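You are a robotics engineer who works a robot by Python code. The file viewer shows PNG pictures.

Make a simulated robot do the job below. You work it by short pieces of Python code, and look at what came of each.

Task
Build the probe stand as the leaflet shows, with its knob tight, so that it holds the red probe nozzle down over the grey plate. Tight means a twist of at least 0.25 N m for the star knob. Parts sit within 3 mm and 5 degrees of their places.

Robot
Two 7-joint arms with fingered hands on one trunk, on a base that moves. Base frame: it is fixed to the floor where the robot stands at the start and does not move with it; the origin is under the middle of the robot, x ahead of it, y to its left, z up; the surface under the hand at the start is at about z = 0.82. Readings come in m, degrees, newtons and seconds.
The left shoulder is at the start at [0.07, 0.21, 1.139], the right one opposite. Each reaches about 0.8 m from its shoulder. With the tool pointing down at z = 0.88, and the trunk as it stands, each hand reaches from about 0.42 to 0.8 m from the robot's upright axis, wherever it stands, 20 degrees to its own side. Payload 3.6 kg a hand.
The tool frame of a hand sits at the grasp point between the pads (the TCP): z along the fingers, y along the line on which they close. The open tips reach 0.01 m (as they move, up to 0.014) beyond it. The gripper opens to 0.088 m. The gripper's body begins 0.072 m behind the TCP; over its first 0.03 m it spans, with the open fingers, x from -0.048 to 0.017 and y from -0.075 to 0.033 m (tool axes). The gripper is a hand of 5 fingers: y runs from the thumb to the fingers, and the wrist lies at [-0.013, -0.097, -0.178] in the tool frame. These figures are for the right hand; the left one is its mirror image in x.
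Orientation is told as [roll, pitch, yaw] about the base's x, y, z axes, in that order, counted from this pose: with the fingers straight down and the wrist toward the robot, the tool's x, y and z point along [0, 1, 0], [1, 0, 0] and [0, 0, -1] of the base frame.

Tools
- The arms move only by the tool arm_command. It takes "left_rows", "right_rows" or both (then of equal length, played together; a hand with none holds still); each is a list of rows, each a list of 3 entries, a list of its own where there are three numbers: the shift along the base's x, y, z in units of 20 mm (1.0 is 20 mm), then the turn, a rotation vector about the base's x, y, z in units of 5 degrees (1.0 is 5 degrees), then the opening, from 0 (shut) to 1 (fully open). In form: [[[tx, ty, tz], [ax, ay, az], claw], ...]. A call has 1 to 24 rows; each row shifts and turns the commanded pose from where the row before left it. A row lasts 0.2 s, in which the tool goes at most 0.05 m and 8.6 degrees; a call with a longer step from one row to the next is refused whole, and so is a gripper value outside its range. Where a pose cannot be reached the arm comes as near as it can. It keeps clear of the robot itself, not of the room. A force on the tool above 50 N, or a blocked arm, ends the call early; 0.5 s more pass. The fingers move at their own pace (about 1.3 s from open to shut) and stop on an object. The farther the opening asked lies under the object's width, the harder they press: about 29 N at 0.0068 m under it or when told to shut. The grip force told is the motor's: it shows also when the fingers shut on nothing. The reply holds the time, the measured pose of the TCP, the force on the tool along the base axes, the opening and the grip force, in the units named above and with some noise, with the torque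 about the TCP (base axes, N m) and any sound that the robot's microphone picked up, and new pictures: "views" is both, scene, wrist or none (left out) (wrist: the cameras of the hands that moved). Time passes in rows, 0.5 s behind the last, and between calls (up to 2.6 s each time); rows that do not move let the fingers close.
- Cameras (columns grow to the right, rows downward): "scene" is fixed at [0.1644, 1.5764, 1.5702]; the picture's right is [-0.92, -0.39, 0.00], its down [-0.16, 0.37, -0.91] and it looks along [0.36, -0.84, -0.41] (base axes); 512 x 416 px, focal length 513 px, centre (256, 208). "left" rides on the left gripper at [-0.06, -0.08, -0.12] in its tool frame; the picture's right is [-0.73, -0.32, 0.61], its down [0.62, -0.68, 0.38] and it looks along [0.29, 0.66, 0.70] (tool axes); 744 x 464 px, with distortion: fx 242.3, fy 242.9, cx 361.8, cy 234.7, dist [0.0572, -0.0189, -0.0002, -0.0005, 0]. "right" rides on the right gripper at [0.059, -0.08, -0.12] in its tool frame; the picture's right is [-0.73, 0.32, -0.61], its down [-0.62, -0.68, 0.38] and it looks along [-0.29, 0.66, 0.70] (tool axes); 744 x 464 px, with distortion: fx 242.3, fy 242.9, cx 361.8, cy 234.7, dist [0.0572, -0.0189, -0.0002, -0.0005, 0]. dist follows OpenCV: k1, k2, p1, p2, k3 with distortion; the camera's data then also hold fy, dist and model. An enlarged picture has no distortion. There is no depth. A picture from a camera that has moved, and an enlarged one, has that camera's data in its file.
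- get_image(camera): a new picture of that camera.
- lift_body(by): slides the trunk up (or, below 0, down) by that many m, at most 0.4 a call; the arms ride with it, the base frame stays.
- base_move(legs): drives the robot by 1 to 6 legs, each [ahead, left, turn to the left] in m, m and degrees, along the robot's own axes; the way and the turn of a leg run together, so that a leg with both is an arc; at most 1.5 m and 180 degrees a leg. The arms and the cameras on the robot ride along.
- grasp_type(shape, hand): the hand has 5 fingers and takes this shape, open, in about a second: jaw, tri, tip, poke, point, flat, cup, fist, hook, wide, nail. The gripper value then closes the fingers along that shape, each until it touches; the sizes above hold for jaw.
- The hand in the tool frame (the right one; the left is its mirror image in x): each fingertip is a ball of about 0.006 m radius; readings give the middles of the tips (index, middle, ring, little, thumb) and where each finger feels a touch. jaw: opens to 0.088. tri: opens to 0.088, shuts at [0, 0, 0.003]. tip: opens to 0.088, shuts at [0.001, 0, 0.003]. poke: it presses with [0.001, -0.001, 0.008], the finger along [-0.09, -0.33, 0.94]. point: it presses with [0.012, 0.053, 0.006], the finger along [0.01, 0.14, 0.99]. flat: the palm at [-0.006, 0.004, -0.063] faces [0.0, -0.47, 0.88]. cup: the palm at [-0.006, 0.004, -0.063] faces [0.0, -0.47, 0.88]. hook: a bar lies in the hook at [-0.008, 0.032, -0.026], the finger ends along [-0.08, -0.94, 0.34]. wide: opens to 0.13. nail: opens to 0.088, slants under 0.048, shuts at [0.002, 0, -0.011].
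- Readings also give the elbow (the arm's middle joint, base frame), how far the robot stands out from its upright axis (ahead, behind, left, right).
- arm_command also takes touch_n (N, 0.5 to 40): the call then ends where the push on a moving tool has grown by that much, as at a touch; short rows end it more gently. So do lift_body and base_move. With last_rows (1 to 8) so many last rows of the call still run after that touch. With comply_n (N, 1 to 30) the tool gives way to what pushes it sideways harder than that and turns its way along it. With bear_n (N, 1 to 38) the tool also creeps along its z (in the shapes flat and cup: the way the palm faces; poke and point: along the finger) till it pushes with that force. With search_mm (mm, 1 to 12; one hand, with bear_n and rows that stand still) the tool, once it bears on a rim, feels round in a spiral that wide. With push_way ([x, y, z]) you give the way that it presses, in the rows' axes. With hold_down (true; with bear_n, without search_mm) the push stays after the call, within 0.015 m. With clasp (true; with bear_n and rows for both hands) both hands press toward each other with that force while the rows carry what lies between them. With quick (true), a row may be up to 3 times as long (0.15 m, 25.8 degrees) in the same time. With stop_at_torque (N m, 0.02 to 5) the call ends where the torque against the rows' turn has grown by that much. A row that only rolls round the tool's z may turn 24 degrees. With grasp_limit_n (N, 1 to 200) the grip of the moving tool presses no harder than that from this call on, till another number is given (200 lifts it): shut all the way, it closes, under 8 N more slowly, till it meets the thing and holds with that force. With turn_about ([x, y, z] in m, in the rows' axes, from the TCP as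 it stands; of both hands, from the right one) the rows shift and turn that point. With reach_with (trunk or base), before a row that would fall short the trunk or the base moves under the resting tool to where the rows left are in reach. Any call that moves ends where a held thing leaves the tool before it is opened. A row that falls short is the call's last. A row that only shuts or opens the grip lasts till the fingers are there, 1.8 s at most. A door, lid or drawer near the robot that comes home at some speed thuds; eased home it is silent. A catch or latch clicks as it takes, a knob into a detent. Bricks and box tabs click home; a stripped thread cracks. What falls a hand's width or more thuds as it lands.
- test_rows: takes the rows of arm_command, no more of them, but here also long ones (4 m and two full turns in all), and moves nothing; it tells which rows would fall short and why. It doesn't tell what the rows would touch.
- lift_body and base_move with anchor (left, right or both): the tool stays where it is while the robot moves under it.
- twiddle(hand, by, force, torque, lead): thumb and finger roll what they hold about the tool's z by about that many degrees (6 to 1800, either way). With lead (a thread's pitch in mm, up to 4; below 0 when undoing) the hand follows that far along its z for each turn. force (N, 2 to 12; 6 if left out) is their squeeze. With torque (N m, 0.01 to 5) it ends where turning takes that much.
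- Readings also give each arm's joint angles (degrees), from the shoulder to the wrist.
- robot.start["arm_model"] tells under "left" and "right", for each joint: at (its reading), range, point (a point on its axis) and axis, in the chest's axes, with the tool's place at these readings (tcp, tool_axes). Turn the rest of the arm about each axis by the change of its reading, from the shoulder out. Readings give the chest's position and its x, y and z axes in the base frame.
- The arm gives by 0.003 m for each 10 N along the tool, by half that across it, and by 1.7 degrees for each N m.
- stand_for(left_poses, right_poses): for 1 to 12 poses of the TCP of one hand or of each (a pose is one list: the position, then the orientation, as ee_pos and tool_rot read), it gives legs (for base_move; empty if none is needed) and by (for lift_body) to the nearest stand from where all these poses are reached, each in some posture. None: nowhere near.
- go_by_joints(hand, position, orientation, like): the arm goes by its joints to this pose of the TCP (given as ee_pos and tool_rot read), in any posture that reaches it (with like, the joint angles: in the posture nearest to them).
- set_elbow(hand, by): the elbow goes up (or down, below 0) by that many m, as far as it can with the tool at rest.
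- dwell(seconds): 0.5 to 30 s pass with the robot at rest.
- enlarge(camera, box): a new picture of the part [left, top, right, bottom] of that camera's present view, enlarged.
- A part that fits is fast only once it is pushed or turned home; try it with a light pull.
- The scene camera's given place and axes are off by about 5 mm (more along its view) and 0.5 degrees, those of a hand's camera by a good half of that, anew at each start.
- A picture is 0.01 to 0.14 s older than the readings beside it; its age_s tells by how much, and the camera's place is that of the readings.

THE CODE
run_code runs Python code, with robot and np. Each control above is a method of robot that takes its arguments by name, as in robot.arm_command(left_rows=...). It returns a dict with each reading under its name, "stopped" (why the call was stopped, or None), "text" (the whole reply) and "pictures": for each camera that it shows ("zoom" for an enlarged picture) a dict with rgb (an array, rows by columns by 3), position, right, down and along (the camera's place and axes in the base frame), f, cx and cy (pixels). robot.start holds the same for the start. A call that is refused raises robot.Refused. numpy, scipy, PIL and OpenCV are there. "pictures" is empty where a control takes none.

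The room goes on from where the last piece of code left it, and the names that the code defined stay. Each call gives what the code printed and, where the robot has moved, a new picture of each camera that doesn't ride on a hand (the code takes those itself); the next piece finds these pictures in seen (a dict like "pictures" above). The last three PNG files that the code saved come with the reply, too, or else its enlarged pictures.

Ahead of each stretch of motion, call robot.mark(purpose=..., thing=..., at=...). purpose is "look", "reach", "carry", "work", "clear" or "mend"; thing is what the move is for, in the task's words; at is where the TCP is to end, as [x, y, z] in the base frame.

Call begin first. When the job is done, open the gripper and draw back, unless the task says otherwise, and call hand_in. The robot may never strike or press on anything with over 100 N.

Request:
begin()

```text
The code runs in /workdir/runs/start0.
clock: 0.0
left_ee_pos: [0.4096, -0.0331, 1.0876]
left_tool_rot: [0.0, 0.0, 0.0]
left_force: [0.7, -0.5, 0.2]
left_torque: [-0.01, -0.03, 0.02]
left_opening: 0.088
left_grasp_force: 0.0
left_shape: jaw
left_fingertips: [[-0.005, 0.0496, 0.0019], [0.0095, 0.0501, 0.0026], [0.0228, 0.0499, -0.0006], [0.036, 0.0478, -0.0158], [0.0002, -0.0493, 0.0012]]
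left_joint angles: [128.7, 16.1, -100.1, 118.6, 86.8, -80.8, 102.7]
left_elbow: [0.3075, 0.2695, 1.3241]
right_ee_pos: [0.3604, -0.3624, 1.1874]
right_tool_rot: [0.1, 0.0, 0.0]
right_force: [0.4, 0.6, -0.1]
right_torque: [0.02, 0.04, 0.02]
right_opening: 0.0874
right_grasp_force: 0.0
right_shape: jaw
right_fingertips: [[0.0047, 0.0495, 0.0026], [-0.0091, 0.05, 0.003], [-0.0227, 0.05, 0.0002], [-0.0363, 0.0484, -0.0161], [0.001, -0.0501, 0.0006]]
right_joint angles: [37.7, 109.6, 0.9, 122.7, -72.6, 80.9, -148.7]
right_elbow: [0.0288, -0.4984, 1.2384]
trunk travel left (down, up): [-0.675, 0.265]
robot x, y, heading: [-0.0002, 0.0012, 0.1]
stands out: [0.474, 0.267, 0.328, 0.576]
chest position: [0.001, -0.0017, 1.14]
chest axes: [[1.0, 0.0, -0.0017], [0.0, 1.0, 0.0014], [0.0017, -0.0014, 1.0]]
at 0 s; pictures: scene
```

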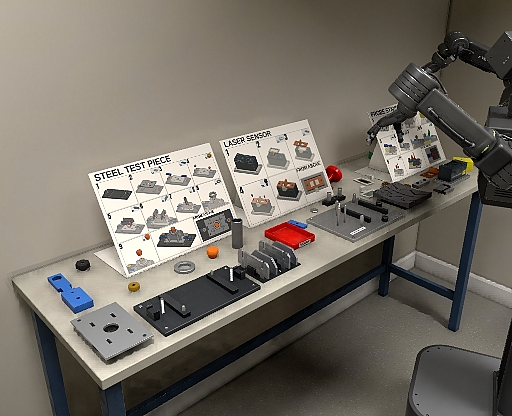

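```python
from PIL import Image
import json
print({k:v for k,v in robot.start.items() if k not in('pictures','text')})
def save(p,name,scale=1):
    im=Image.fromarray(p['rgb'])
    if scale!=1: im=im.resize((int(im.width*scale),int(im.height*scale)),Image.LANCZOS)
    im.save(name)
r=robot.get_image('left'); L=r['pictures']['left']; save(L,'l.png',2)
print({k:v for k,v in L.items() if k!='rgb'})
r=robot.get_image('right'); R=r['pictures']['right']; save(R,'r.png',2)
print({k:v for k,v in R.items() if k!='rgb'})
r=robot.enlarge('scene',[340,90,490,230]); Z=r['pictures']['zoom']; save(Z,'z.png')
print({k:v for k,v in Z.items() if k!='rgb'},Z['rgb'].shape)
```

```text
{'stopped': None, 'clock': 0.0, 'left_ee_pos': [0.4096, -0.0331, 1.0876], 'left_tool_rot': [0.0, 0.0, 0.0], 'left_force': [0.7, -0.5, 0.2], 'left_torque': [-0.01, -0.03, 0.02], 'left_opening': 0.088, 'left_grasp_force': 0.0, 'left_shape': 'jaw', 'left_fingertips': [[-0.005, 0.0496, 0.0019], [0.0095, 0.0501, 0.0026], [0.0228, 0.0499, -0.0006], [0.036, 0.0478, -0.0158], [0.0002, -0.0493, 0.0012]], 'left_joint angles': [128.7, 16.1, -100.1, 118.6, 86.8, -80.8, 102.7], 'left_elbow': [0.3075, 0.2695, 1.3241], 'right_ee_pos': [0.3604, -0.3624, 1.1874], 'right_tool_rot': [0.1, 0.0, 0.0], 'right_force': [0.4, 0.6, -0.1], 'right_torque': [0.02, 0.04, 0.02], 'right_opening': 0.0874, 'right_grasp_force': 0.0, 'right_shape': 'jaw', 'right_fingertips': [[0.0047, 0.0495, 0.0026], [-0.0091, 0.05, 0.003], [-0.0227, 0.05, 0.0002], [-0.0363, 0.0484, -0.0161], [0.001, -0.0501, 0.0006]], 'right_joint angles': [37.7, 109.6, 0.9, 122.7, -72.6, 80.9, -148.7], 'right_elbow': [0.0288, -0.4984, 1.2384], 'trunk travel left (down, up)': [-0.675, 0.265], 'robot x, y, heading': [-0.0002, 0.0012, 0.1], 'stands out': [0.474, 0.267, 0.328,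 0.576], 'chest position': [0.001, -0.0017, 1.14], 'chest axes': [[1.0, 0.0, -0.0017], [0.0, 1.0, 0.0014], [0.0017, -0.0014, 1.0]], 'arm_model': {'left': {'at': [128.69, 16.13, -100.06, 118.64, 86.76, -80.82, 102.69], 'range': [[-66.0, 170.0], [-23.0, 147.0], [-147.0, 147.0], [2.0, 144.0], [-164.0, 164.0], [-81.0, 81.0], [-172.0, 172.0]], 'point': [[0.068, 0.144, 0.0001], [0.068, 0.2119, 0.0], [0.1369, 0.2376, 0.0553], [0.3071, 0.2699, 0.1855], [0.3237, 0.174, 0.1775], [0.3087, -0.0169, 0.1268], [0.3419, -0.0169, 0.083]], 'axis': [[0.0, -1.0, 0.0014], [-0.6264, 0.0011, 0.7795], [-0.7488, -0.2787, -0.6014], [0.579, 0.1666, -0.7981], [0.0757, 0.9637, 0.2561], [-0.7778, 0.2178, -0.5896], [-0.6039, 0.0011, 0.797]], 'slides': [False, False, False, False, False, False, False], 'tcp': [0.4061, -0.0297, -0.0507], 'tool_axes': [[-0.0009, 1.0, -0.0021], [1.0, 0.0009, 0.0026], [0.0026, -0.0021, -1.0]]}, 'right': {'at': [37.66, 109.56, 0.91, 122.73, -72.58, 80.85, -148.67], 'range': [[-66.0, 170.0], [-23.0, 147.0], [-147.0, 147.0], [2.0, 144.0], [-164.0, 164.0], [-81.0, 81.0], [-172.0, 172.0]], 'point': [[0.068, -0.1407, 0.0005], [0.068, -0.2087, 0.0006], [0.0491, -0.2953, 0.025], [0.0279, -0.4974, 0.1004], [0.1067, -0.4725, 0.1522], [0.2588, -0.3706, 0.2277], [0.292, -0.3706, 0.1839]], 'axis': [[0.0, -1.0, 0.0014], [-0.7906, -0.0009, -0.6124], [-0.2051, -0.9419, 0.2661], [-0.5895, 0.3359, 0.7346], [0.7681, 0.5145, 0.3812], [-0.4149, 0.8533, -0.3157], [0.6036, -0.0014, -0.7973]], 'slides': [False, False, False, False, False, False, False], 'tcp': [0.3561, -0.3583, 0.0501], 'tool_axes': [[-0.0004, 1.0, -0.0022], [1.0, 0.0005, 0.0023], [0.0023, -0.0021, -1.0]]}}}
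Traceback (most recent call last):
  File "code1", line 9, in <module>
    r=robot.get_image('left'); L=r['pictures']['left']; save(L,'l.png',2)
TypeError: Robot.__getattr__.<locals>.call() takes 0 positional arguments but 1 was given
at 0 s; pictures: none, as the robot has not moved
```

```python
r=robot.get_image(camera='left'); L=r['pictures']['left']; save(L,'l.png',2)
print({k:v for k,v in L.items() if k!='rgb'})
r=robot.get_image(camera='right'); R=r['pictures']['right']; save(R,'r.png',2)
print({k:v for k,v in R.items() if k!='rgb'})
r=robot.enlarge(camera='scene',box=[340,90,490,230]); Z=r['pictures']['zoom']; save(Z,'z.png')
print({k:v for k,v in Z.items() if k!='rgb'},Z['rgb'].shape)
```

```text
{'position': array([ 0.3307, -0.0924,  1.2059]), 'right': array([-0.3232, -0.7257, -0.6074]), 'down': array([-0.681 ,  0.6241, -0.3832]), 'along': array([ 0.6571,  0.2898, -0.6959]), 'f': 242.3, 'cx': 361.8, 'cy': 234.7, 'fy': 242.9, 'dist': array([ 0.0572, -0.0189, -0.0002, -0.0005,  0.    ]), 'model': 'radial', 'age_s': 0.043}
{'position': array([ 0.281 , -0.3031,  1.3079]), 'right': array([ 0.3233, -0.7269,  0.6058]), 'down': array([-0.6816, -0.6231, -0.3839]), 'along': array([ 0.6565, -0.2888, -0.6968]), 'f': 242.3, 'cx': 361.8, 'cy': 234.7, 'fy': 242.9, 'dist': array([ 0.0572, -0.0189, -0.0002, -0.0005,  0.    ]), 'model': 'radial', 'age_s': 0.034}
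{'position': array([0.1644, 1.5764, 1.5702]), 'right': array([-0.919 , -0.3943,  0.    ]), 'down': array([-0.1601,  0.3733, -0.9138]), 'along': array([ 0.3603, -0.8398, -0.4062]), 'f': 1523.7, 'cx': -216.5, 'cy': 350.6, 'age_s': 0.035} (416, 512, 3)
at 0 s; pictures: l.png, r.png, z.png
```

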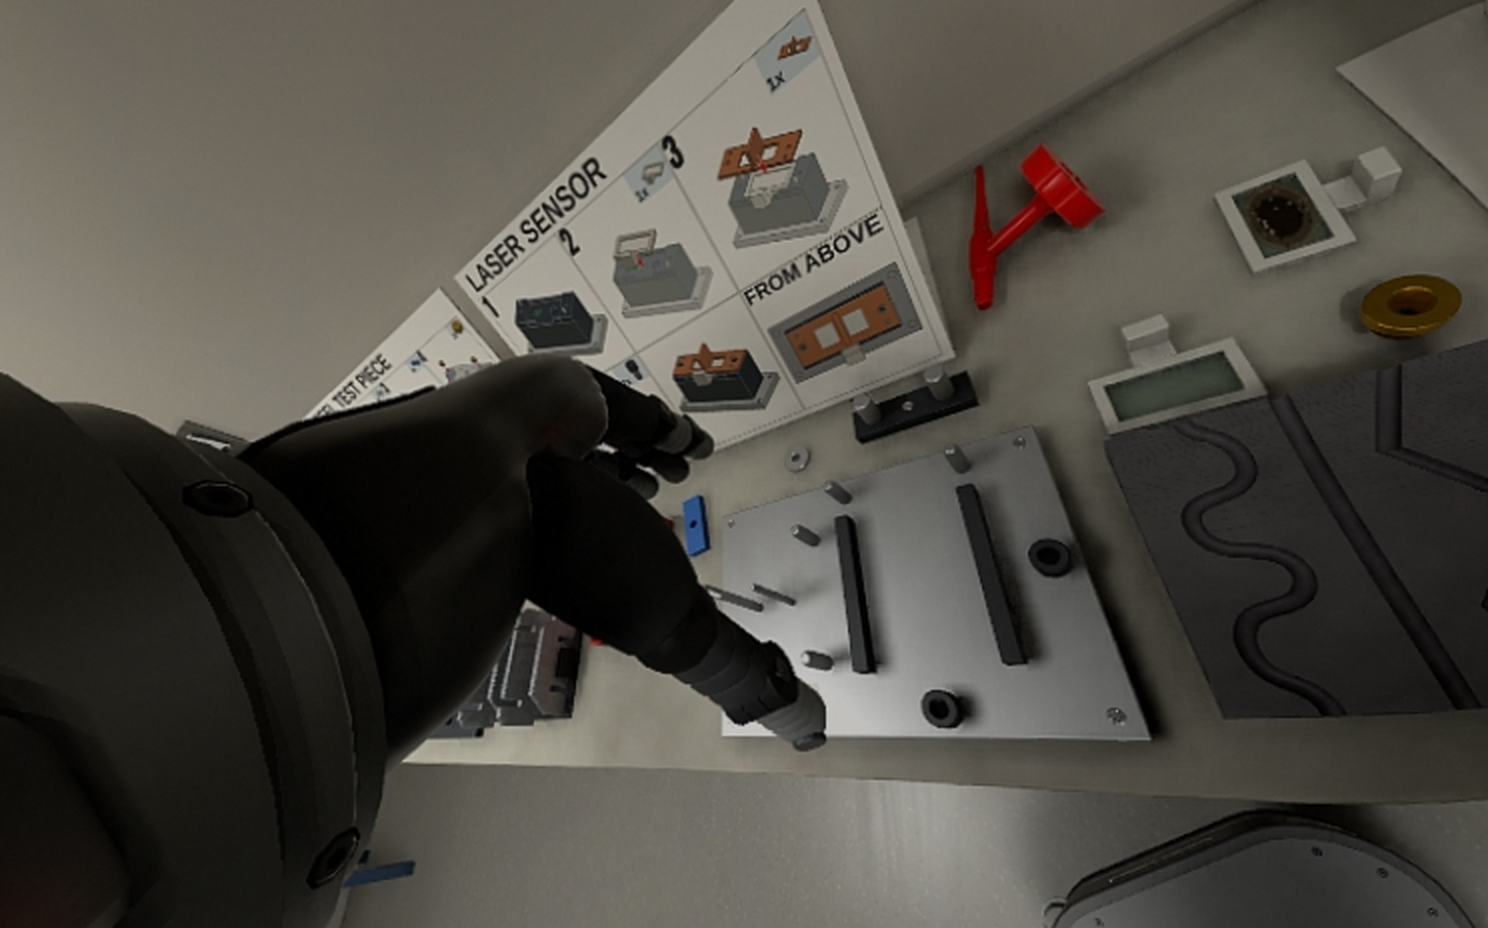

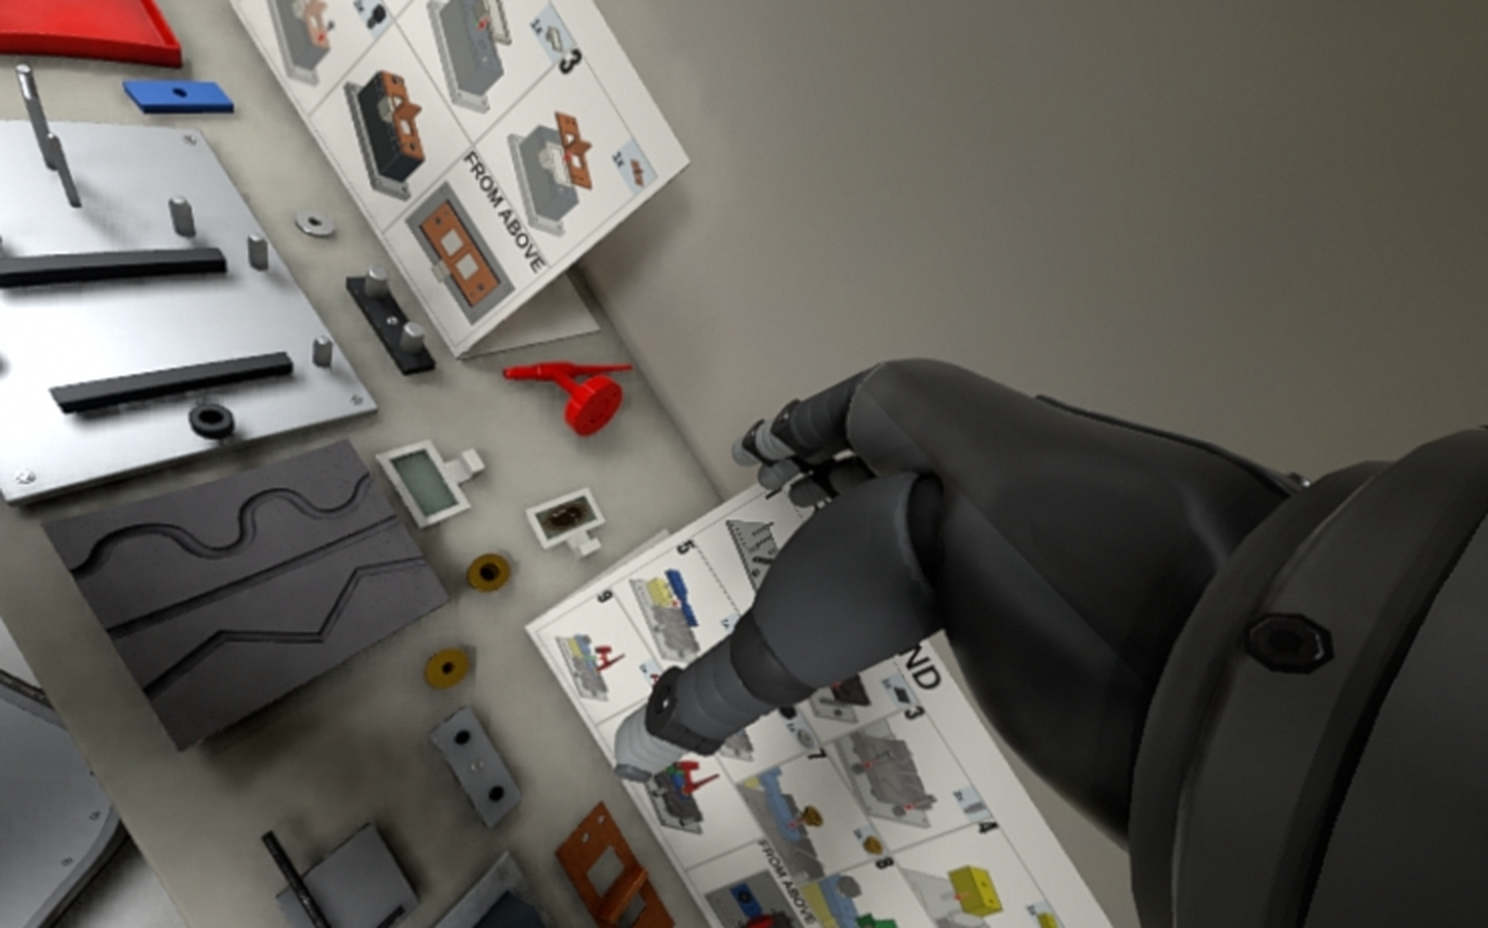

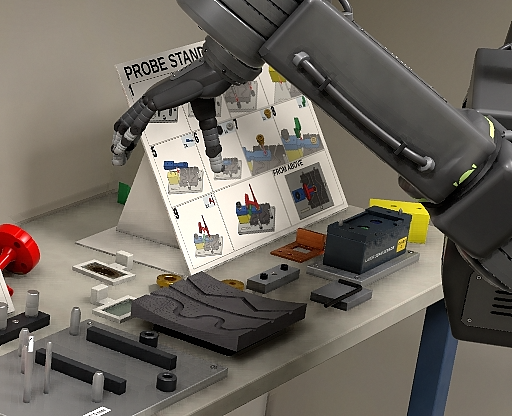

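```python
def zoom(cam,box,name,scale=2):
    r=robot.enlarge(camera=cam,box=box); Z=r['pictures']['zoom']; save(Z,name,scale); return Z
Z1=zoom('scene',[365,105,450,185],'z1.png')
Z2=zoom('right',[255,240,420,400],'z2.png')
Z3=zoom('right',[330,320,560,464],'z3.png')
print(Z2['rgb'].shape,{k:v for k,v in Z2.items() if k!='rgb'})
```

```text
(462, 744, 3) {'position': array([ 0.281 , -0.3031,  1.3079]), 'right': array([ 0.3233, -0.7269,  0.6058]), 'down': array([-0.6816, -0.6231, -0.3839]), 'along': array([ 0.6565, -0.2888, -0.6968]), 'f': 716.4, 'cx': 442.2, 'cy': -15.7, 'age_s': 0.034}
at 0 s; pictures: z1.png, z2.png, z3.png
```

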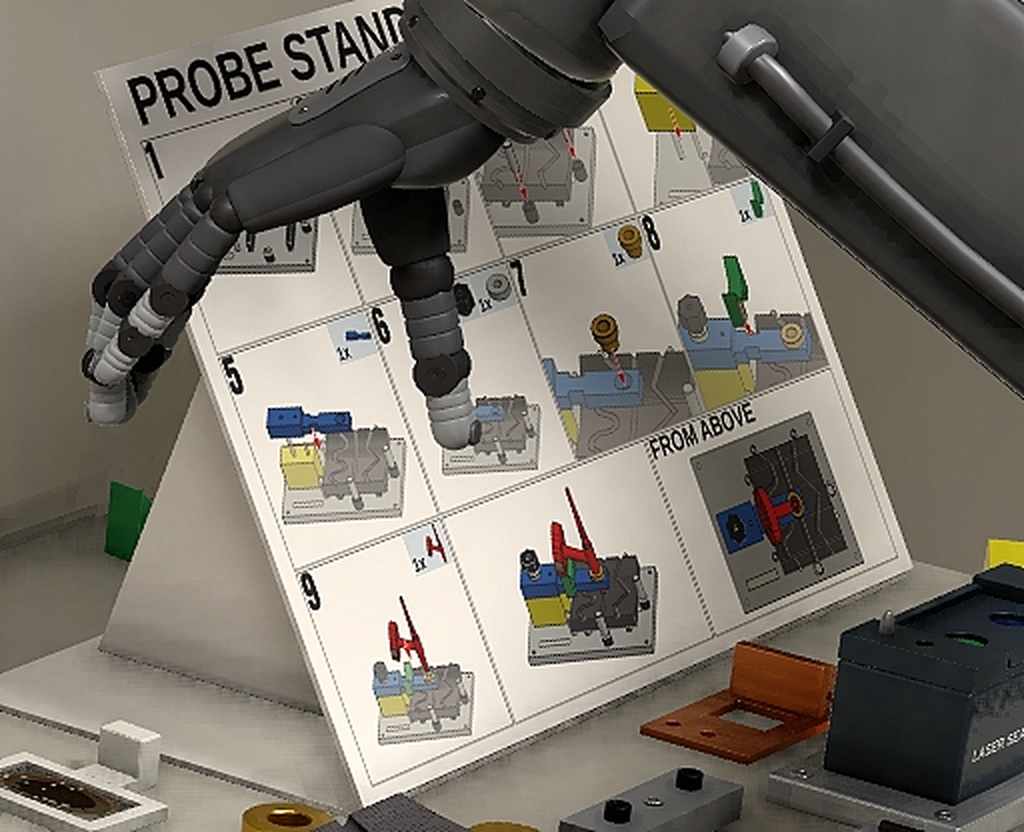

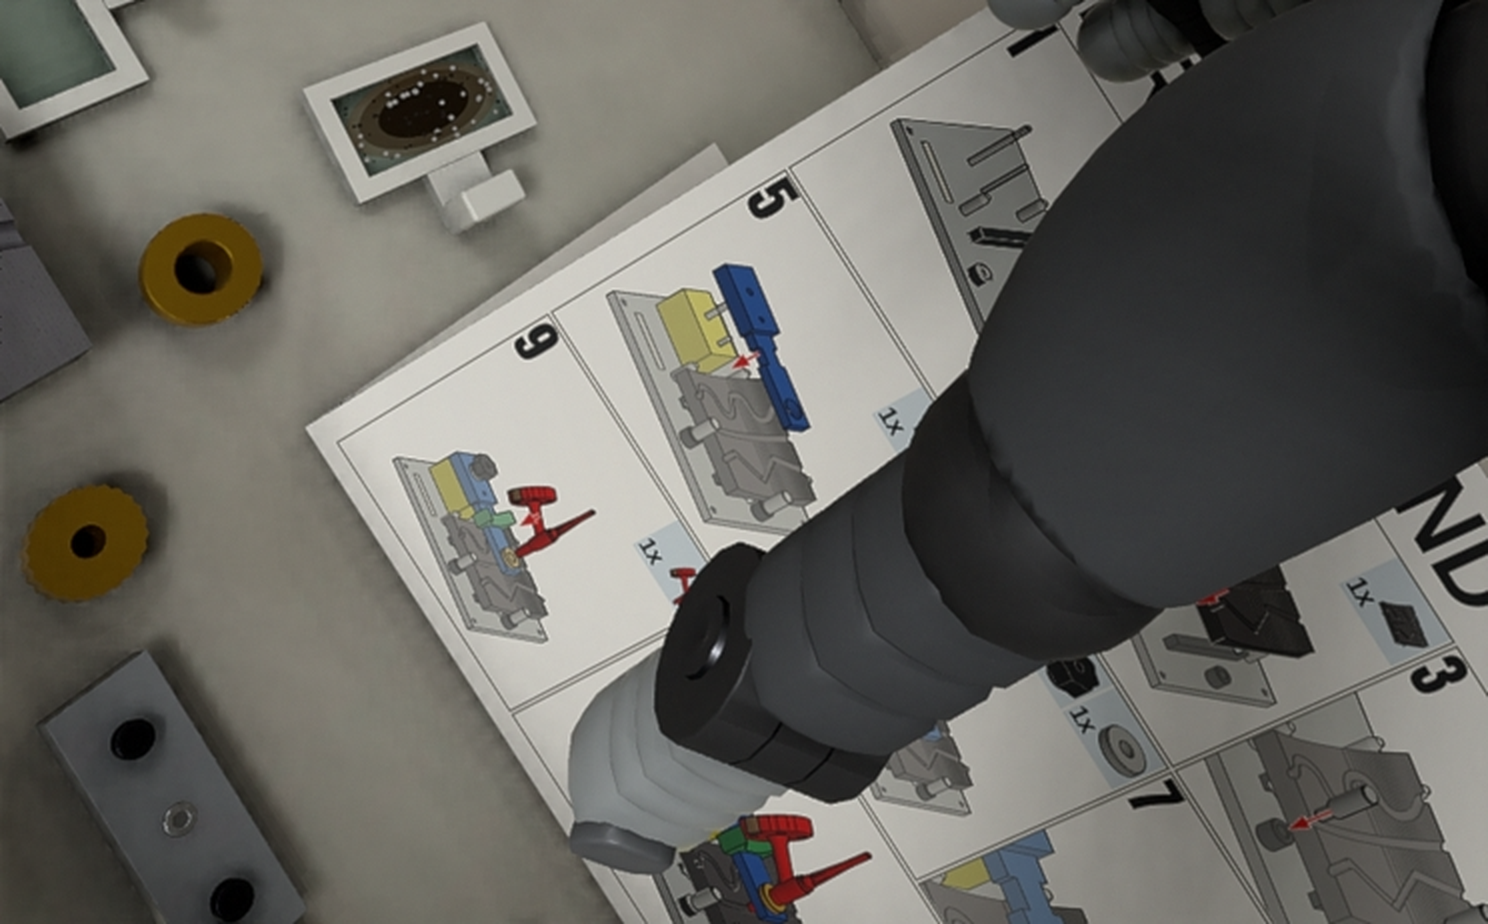

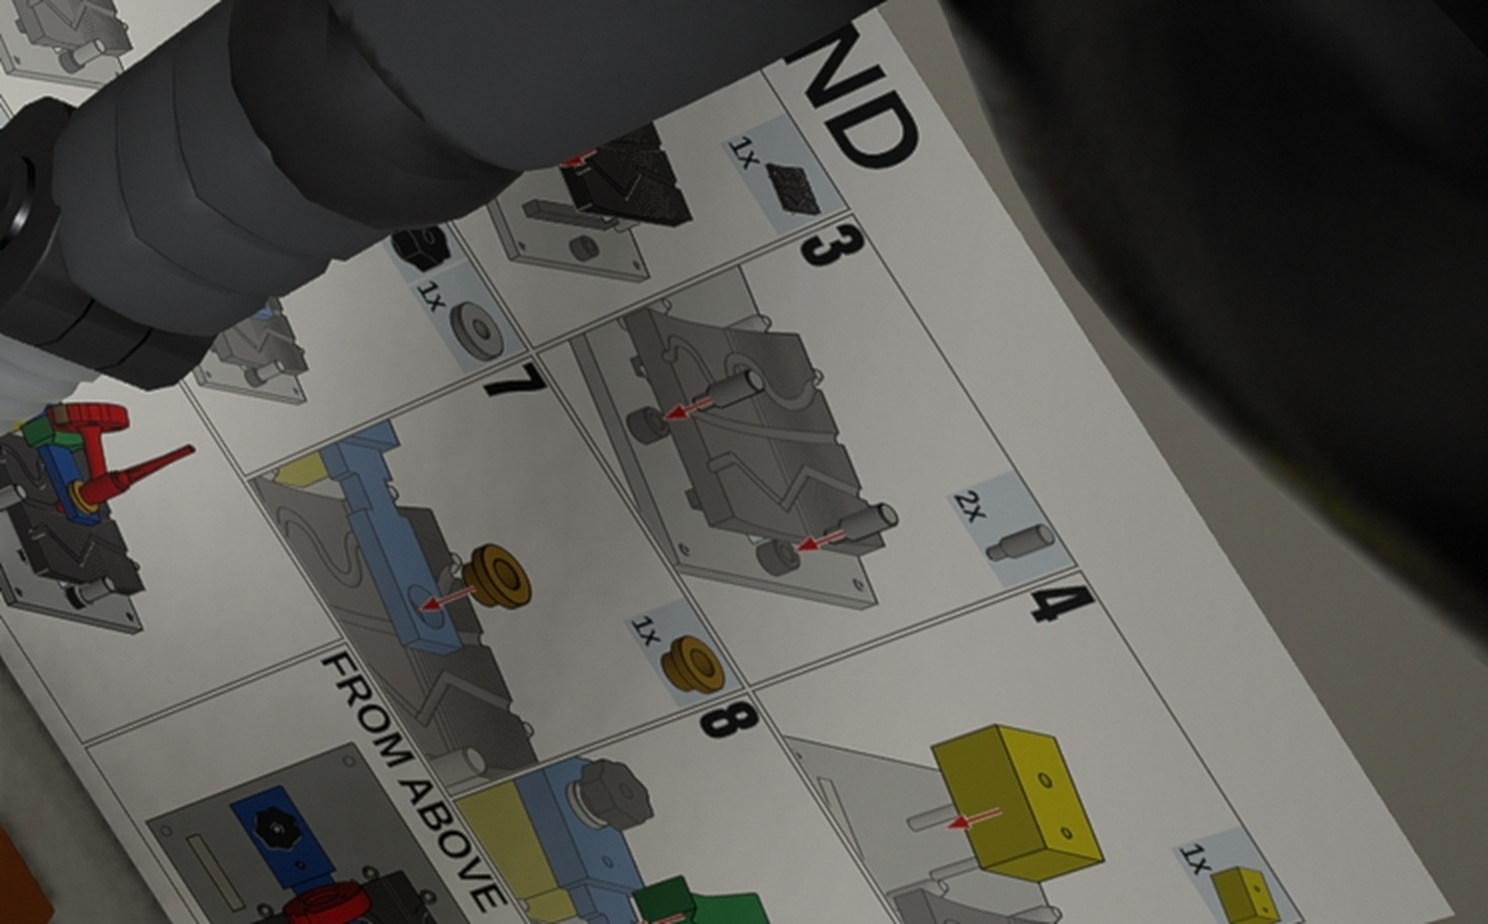

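```python
Z1=zoom('scene',[20,230,170,370],'z1.png')
Z2=zoom('scene',[140,200,290,340],'z2.png')
Z3=zoom('scene',[250,150,400,280],'z3.png')
```

```text
at 0 s; pictures: z1.png, z2.png, z3.png
```

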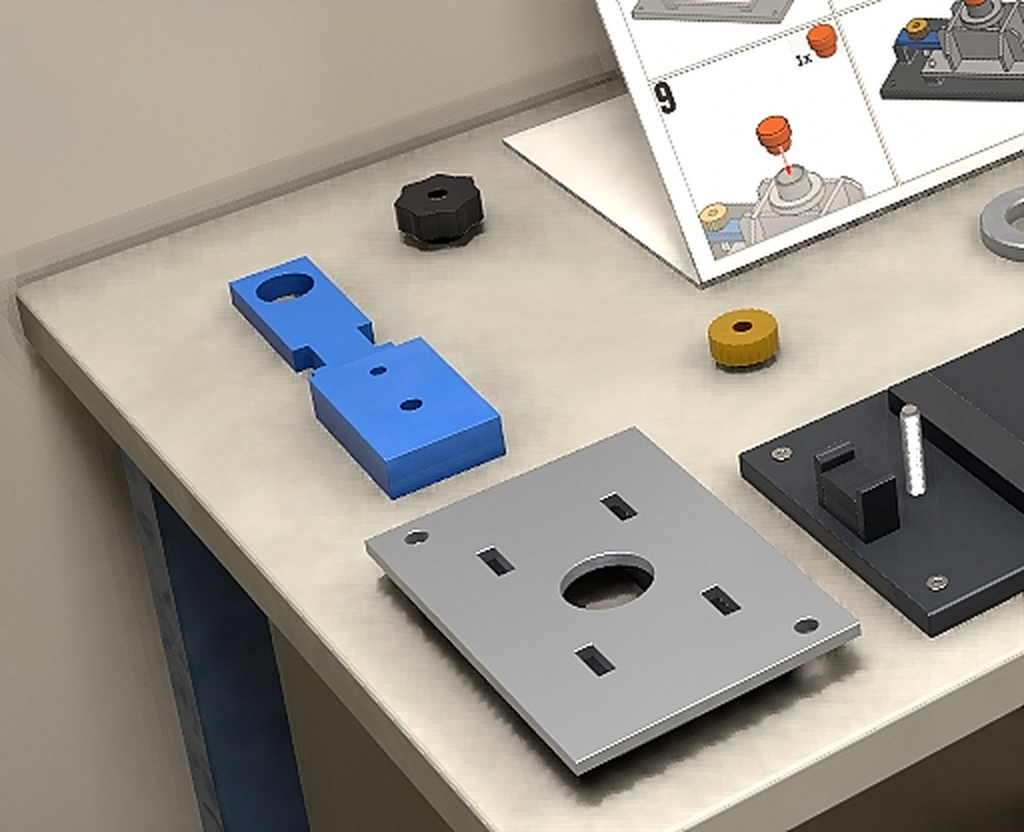

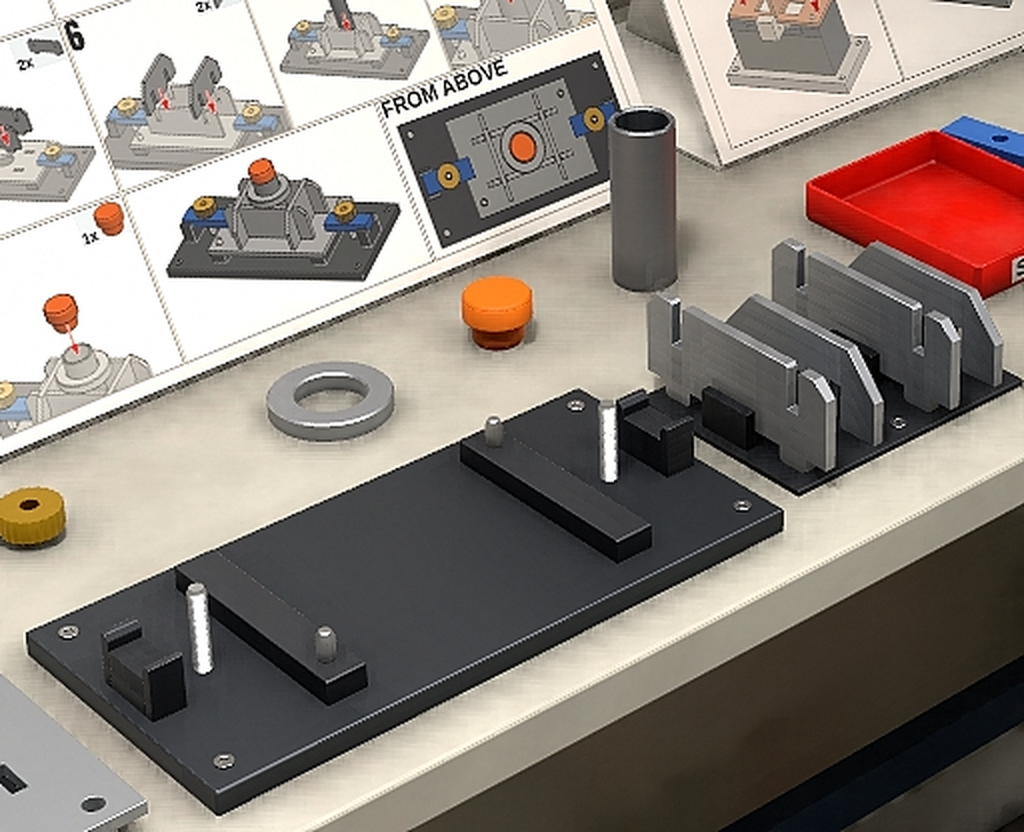

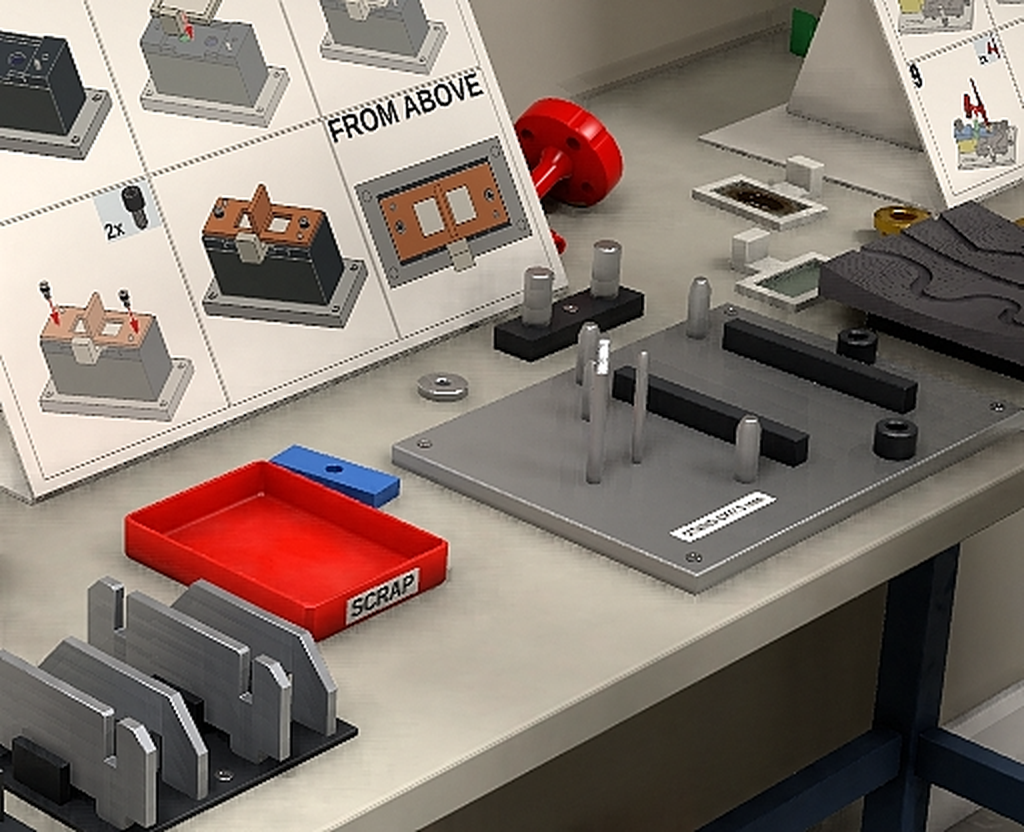

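```python
import cv2
from scipy.spatial.transform import Rotation as Rot
np.set_printoptions(precision=4,suppress=True,linewidth=160)
def ray(p,u,v):
    fy=p.get('fy',p['f'])
    if 'dist' in p and p['dist'] is not None:
        K=np.array([[p['f'],0,p['cx']],[0,fy,p['cy']],[0,0,1]])
        x,y=cv2.undistortPointsIter(np.array([[[u,v]]],float),K,np.array(p['dist'],float),None,None,(3,50,1e-9))[0,0]
    else: x,y=(u-p['cx'])/p['f'],(v-p['cy'])/fy
    d=x*np.array(p['right'])+y*np.array(p['down'])+np.array(p['along'])
    return np.array(p['position'],float),d/np.linalg.norm(d)
def onz(p,u,v,z):
    o,d=ray(p,u,v); return o+d*(z-o[2])/d[2]
def proj(p,X):
    X=np.atleast_2d(np.array(X,float))-np.array(p['position'])
    x=X@p['right'];y=X@p['down'];z=X@p['along']
    x=x/z;y=y/z
    if 'dist' in p and p['dist'] is not None:
        k1,k2,p1,p2,k3=p['dist'];r2=x*x+y*y;g=1+k1*r2+k2*r2*r2+k3*r2**3
        x,y=x*g+2*p1*x*y+p2*(r2+2*x*x),y*g+p1*(r2+2*y*y)+2*p2*x*y
    return np.stack([p['cx']+p['f']*x,p['cy']+p.get('fy',p['f'])*y],-1)
def tri(*obs):
    A=np.zeros((3,3));b=np.zeros(3);rs=[]
    for p,u,v in obs:
        o,d=ray(p,u,v);M=np.eye(3)-np.outer(d,d);A+=M;b+=M@o;rs.append((o,M))
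    X=np.linalg.solve(A,b)
    return X,[round(float(np.linalg.norm(M@(X-o)))*1000,1) for o,M in rs]
from PIL import ImageDraw
def ortho(p,x0,x1,y0,y1,z,res,name=None,grid=0.01,gain=1.0):
    # picture up = +x, left = +y
    xs=np.arange(x1,x0,-res);ys=np.arange(y1,y0,-res)
    XX,YY=np.meshgrid(xs,ys,indexing='ij')
    uv=proj(p,np.stack([XX.ravel(),YY.ravel(),np.full(XX.size,z)],-1)).reshape(*XX.shape,2).astype(np.float32)
    im=cv2.remap(p['rgb'],uv[...,0],uv[...,1],cv2.INTER_CUBIC)
    im=(255*(im/255.)**(1/gain)).astype(np.uint8)
    im=Image.fromarray(im);d=ImageDraw.Draw(im,'RGBA')
    if grid:
        for x in np.arange(np.ceil(x0/grid)*grid,x1,grid):
            v=(x1-x)/res;d.line([(0,v),(im.width,v)],fill=(0,255,255,60));d.text((2,v-10),'%.3f'%x,fill=(255,255,0,255))
        for y in np.arange(np.ceil(y0/grid)*grid,y1,grid):
            u=(y1-y)/res;d.line([(u,0),(u,im.height)],fill=(0,255,255,60));d.text((u+2,2),'%.3f'%y,fill=(255,255,0,255))
    if name: im.save(name)
    return im
def zoom(cam,box,name=None,scale=2,gain=1.0):
    r=robot.enlarge(camera=cam,box=[int(b) for b in box]); Z=r['pictures']['zoom']
    if name:
        im=Image.fromarray((255*(Z['rgb']/255.)**(1/gain)).astype(np.uint8)); im.resize((im.width*scale,im.height*scale),Image.LANCZOS).save(name)
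    return Z
S=robot.get_image(camera='scene')['pictures']['scene']
ZL1=zoom('left',[340,195,590,390],'z1.png',gain=1.3)
ZR1=zoom('right',[0,20,230,260],'z2.png',gain=1.3)
ZR2=zoom('right',[10,200,250,390],'z3.png',gain=1.5)
```

```text
at 0 s; pictures: z1.png, z2.png, z3.png
```

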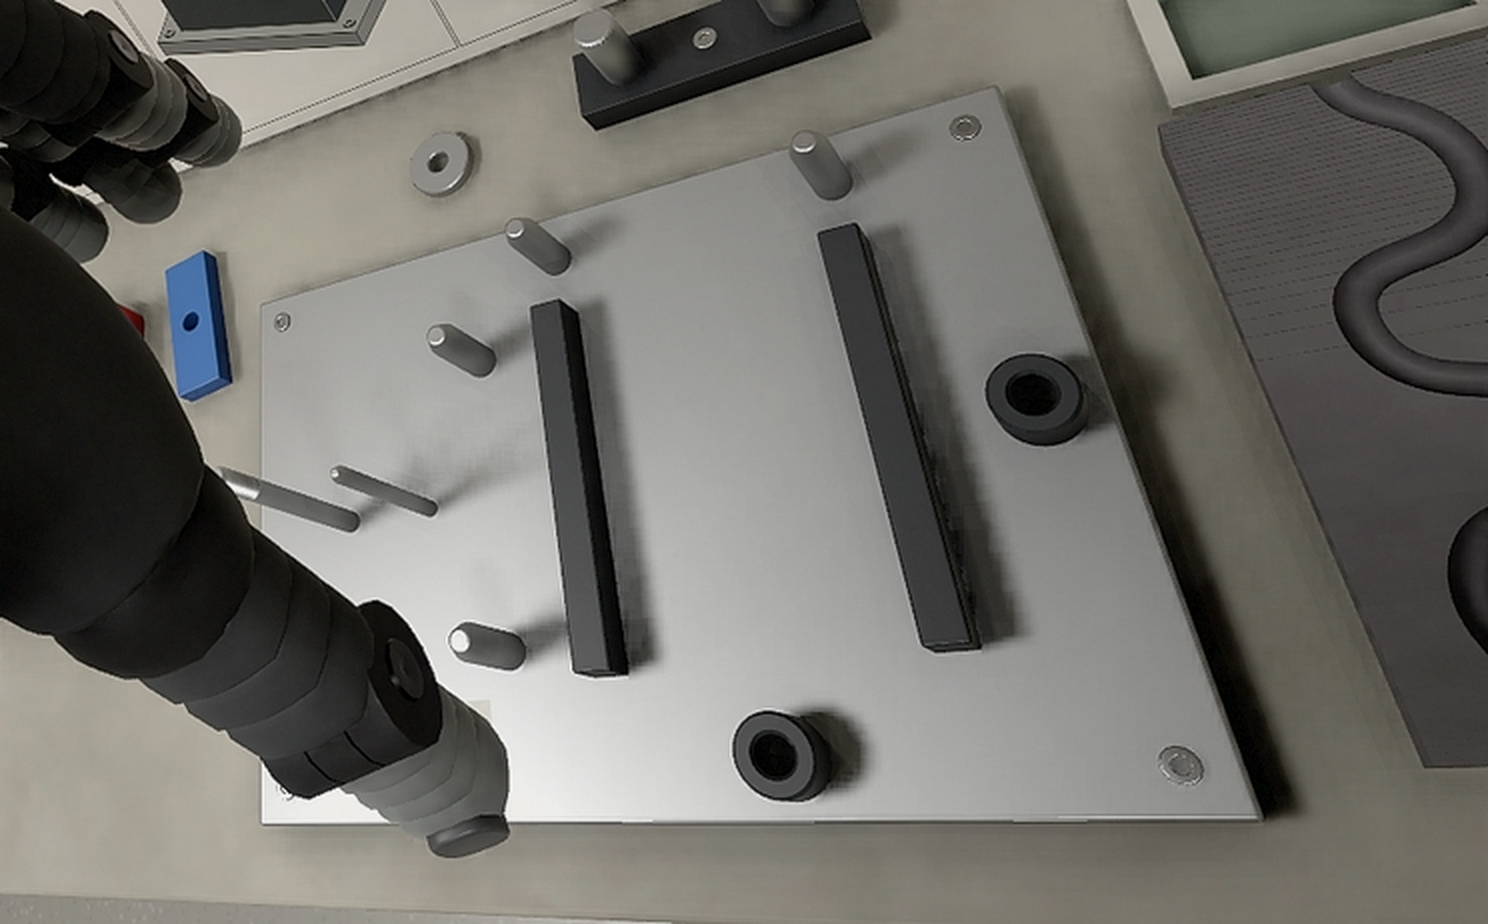

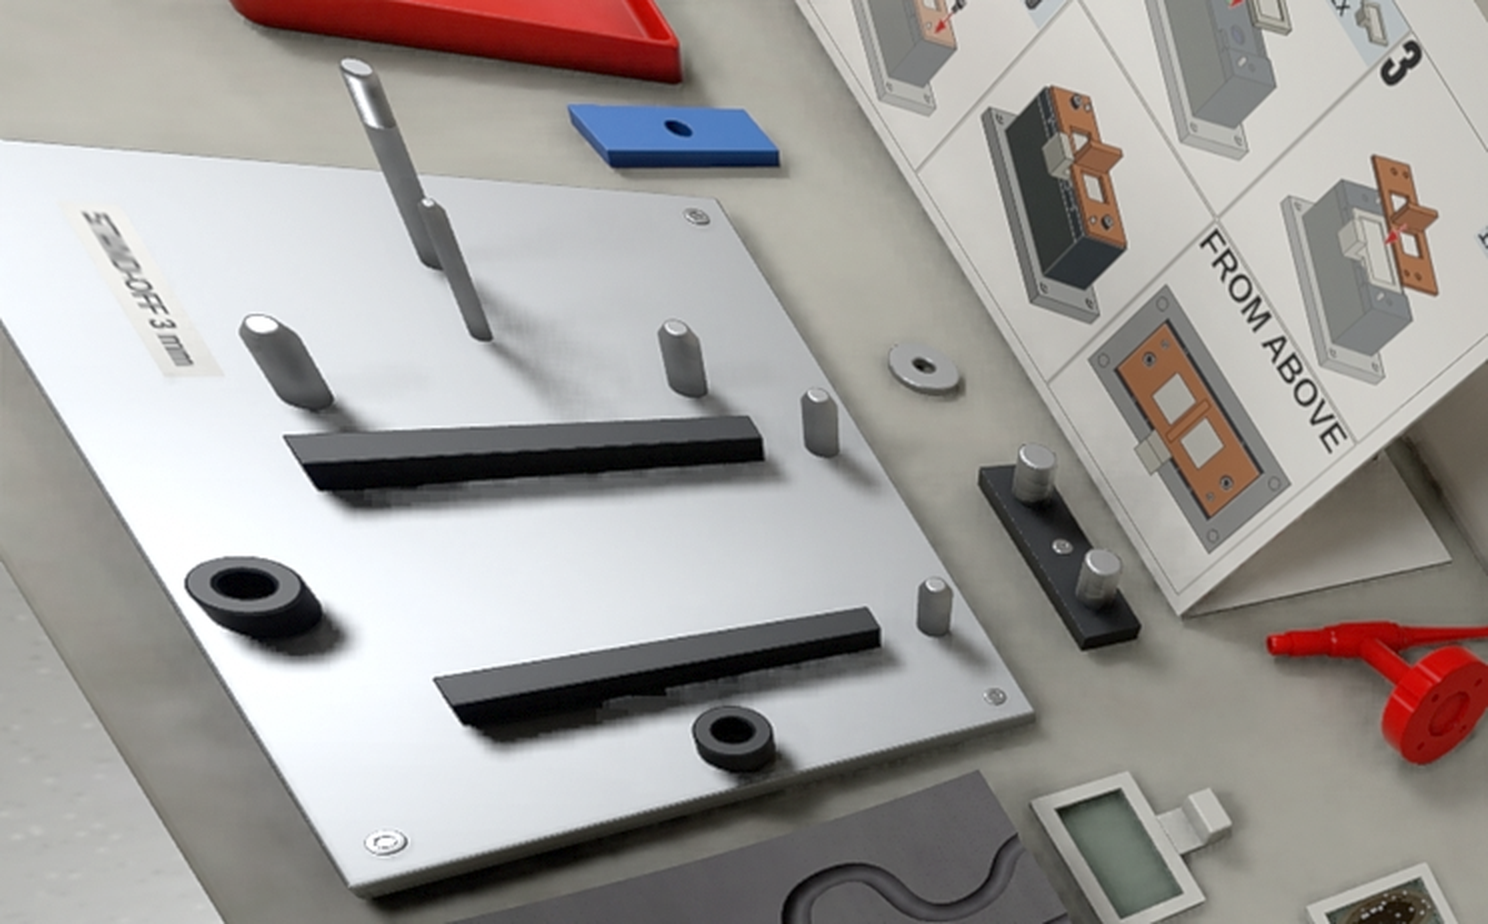

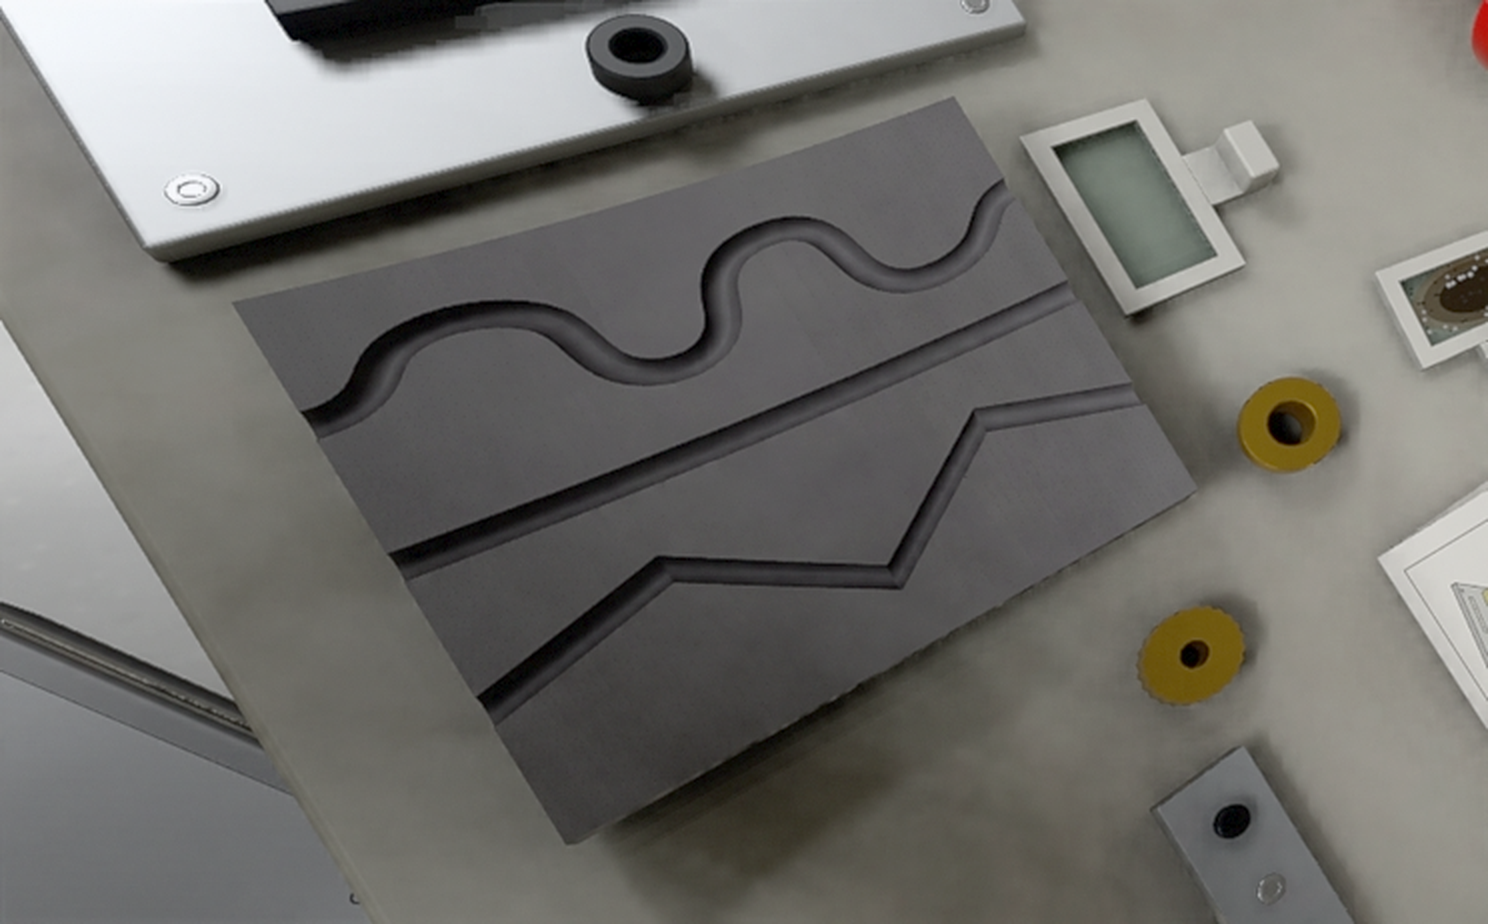

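```python
def T2(*obs):
    return tri(*[(p,u/2-0.25,v/2-0.25) for p,u,v in obs])
def O2(p,u,v,z): return onz(p,u/2-0.25,v/2-0.25,z)
pts={
'screw_FR':((1181,765),(385,842)),
'screw_BR':((965,127),(994,696)),
'screw_BL':((282,321),(696,216)),
'bushF':((773,751),(245,583)),
'bushR':((1033,391),(734,731)),
'pinBR_top':((803,143),(934,583)),
'pinBL_top':((516,229),(817,394)),
'pinLB_top':((437,336),(675,327)),
'pinLF_top':((460,639),(260,323)),
'dowel_top':((335,473),(429,201)),
'washer':((437,161),(924,365)),
'pinA_top':((592,32),(1037,459)),
'railR_FL':((923,645),(434,677)),
'railR_BL':((819,232),(866,607)),
'railL_FL':((574,670),(284,435)),
'railL_BL':((531,305),(749,416)),
}
for k,(a,b) in pts.items():
    print(k,*T2((ZL1,*a),(ZR1,*b)))
print('plateBL',T2((ZL1,1159,127),(ZR2,955,97)))
print('plateFL',T2((ZL1,1423,767),(ZR2,233,301)))
```

```text
screw_FR [ 0.346  -0.0842  0.8304] [3.8, 3.8]
screw_BR [ 0.5076 -0.1566  0.8326] [2.7, 2.7]
screw_BL [0.6071 0.0753 0.844 ] [2.0, 2.0]
bushF [ 0.3859 -0.0072  0.8506] [3.8, 3.8]
bushR [ 0.4288 -0.117   0.8466] [3.2, 3.2]
pinBR_top [ 0.5169 -0.1171  0.8677] [2.2, 2.2]
pinBL_top [ 0.5535 -0.0315  0.872 ] [1.7, 1.7]
pinLB_top [0.5373 0.0107 0.874 ] [2.0, 2.0]
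pinLF_top [0.4471 0.05   0.8752] [3.1, 3.1]
dowel_top [0.5012 0.0517 0.9048] [1.9, 1.9]
washer [ 0.6301 -0.0126  0.832 ] [2.0, 2.0]
pinA_top [ 0.604  -0.092   0.8652] [2.0, 2.0]
railR_FL [ 0.3907 -0.0549  0.8486] [3.3, 3.3]
railR_BL [ 0.4988 -0.104   0.8501] [2.7, 2.7]
railL_FL [0.4289 0.0304 0.8534] [3.3, 3.3]
railL_BL [ 0.5365 -0.0181  0.854 ] [2.4, 2.4]
plateBL (array([ 0.4652, -0.184 ,  0.8562]), [2.4, 2.4])
plateFL (array([ 0.3274, -0.1206,  0.8528]), [3.6, 3.6])
at 0 s; pictures: none, as the robot has not moved
```

```python
ZS1=zoom('scene',[365,160,445,225],'z1.png',gain=1.4)
ZS2=zoom('scene',[410,140,490,205],'z2.png',gain=1.2)
ZL2=zoom('left',[470,60,570,165],'z3.png',gain=1.2)
```

```text
at 0 s; pictures: z1.png, z2.png, z3.png
```

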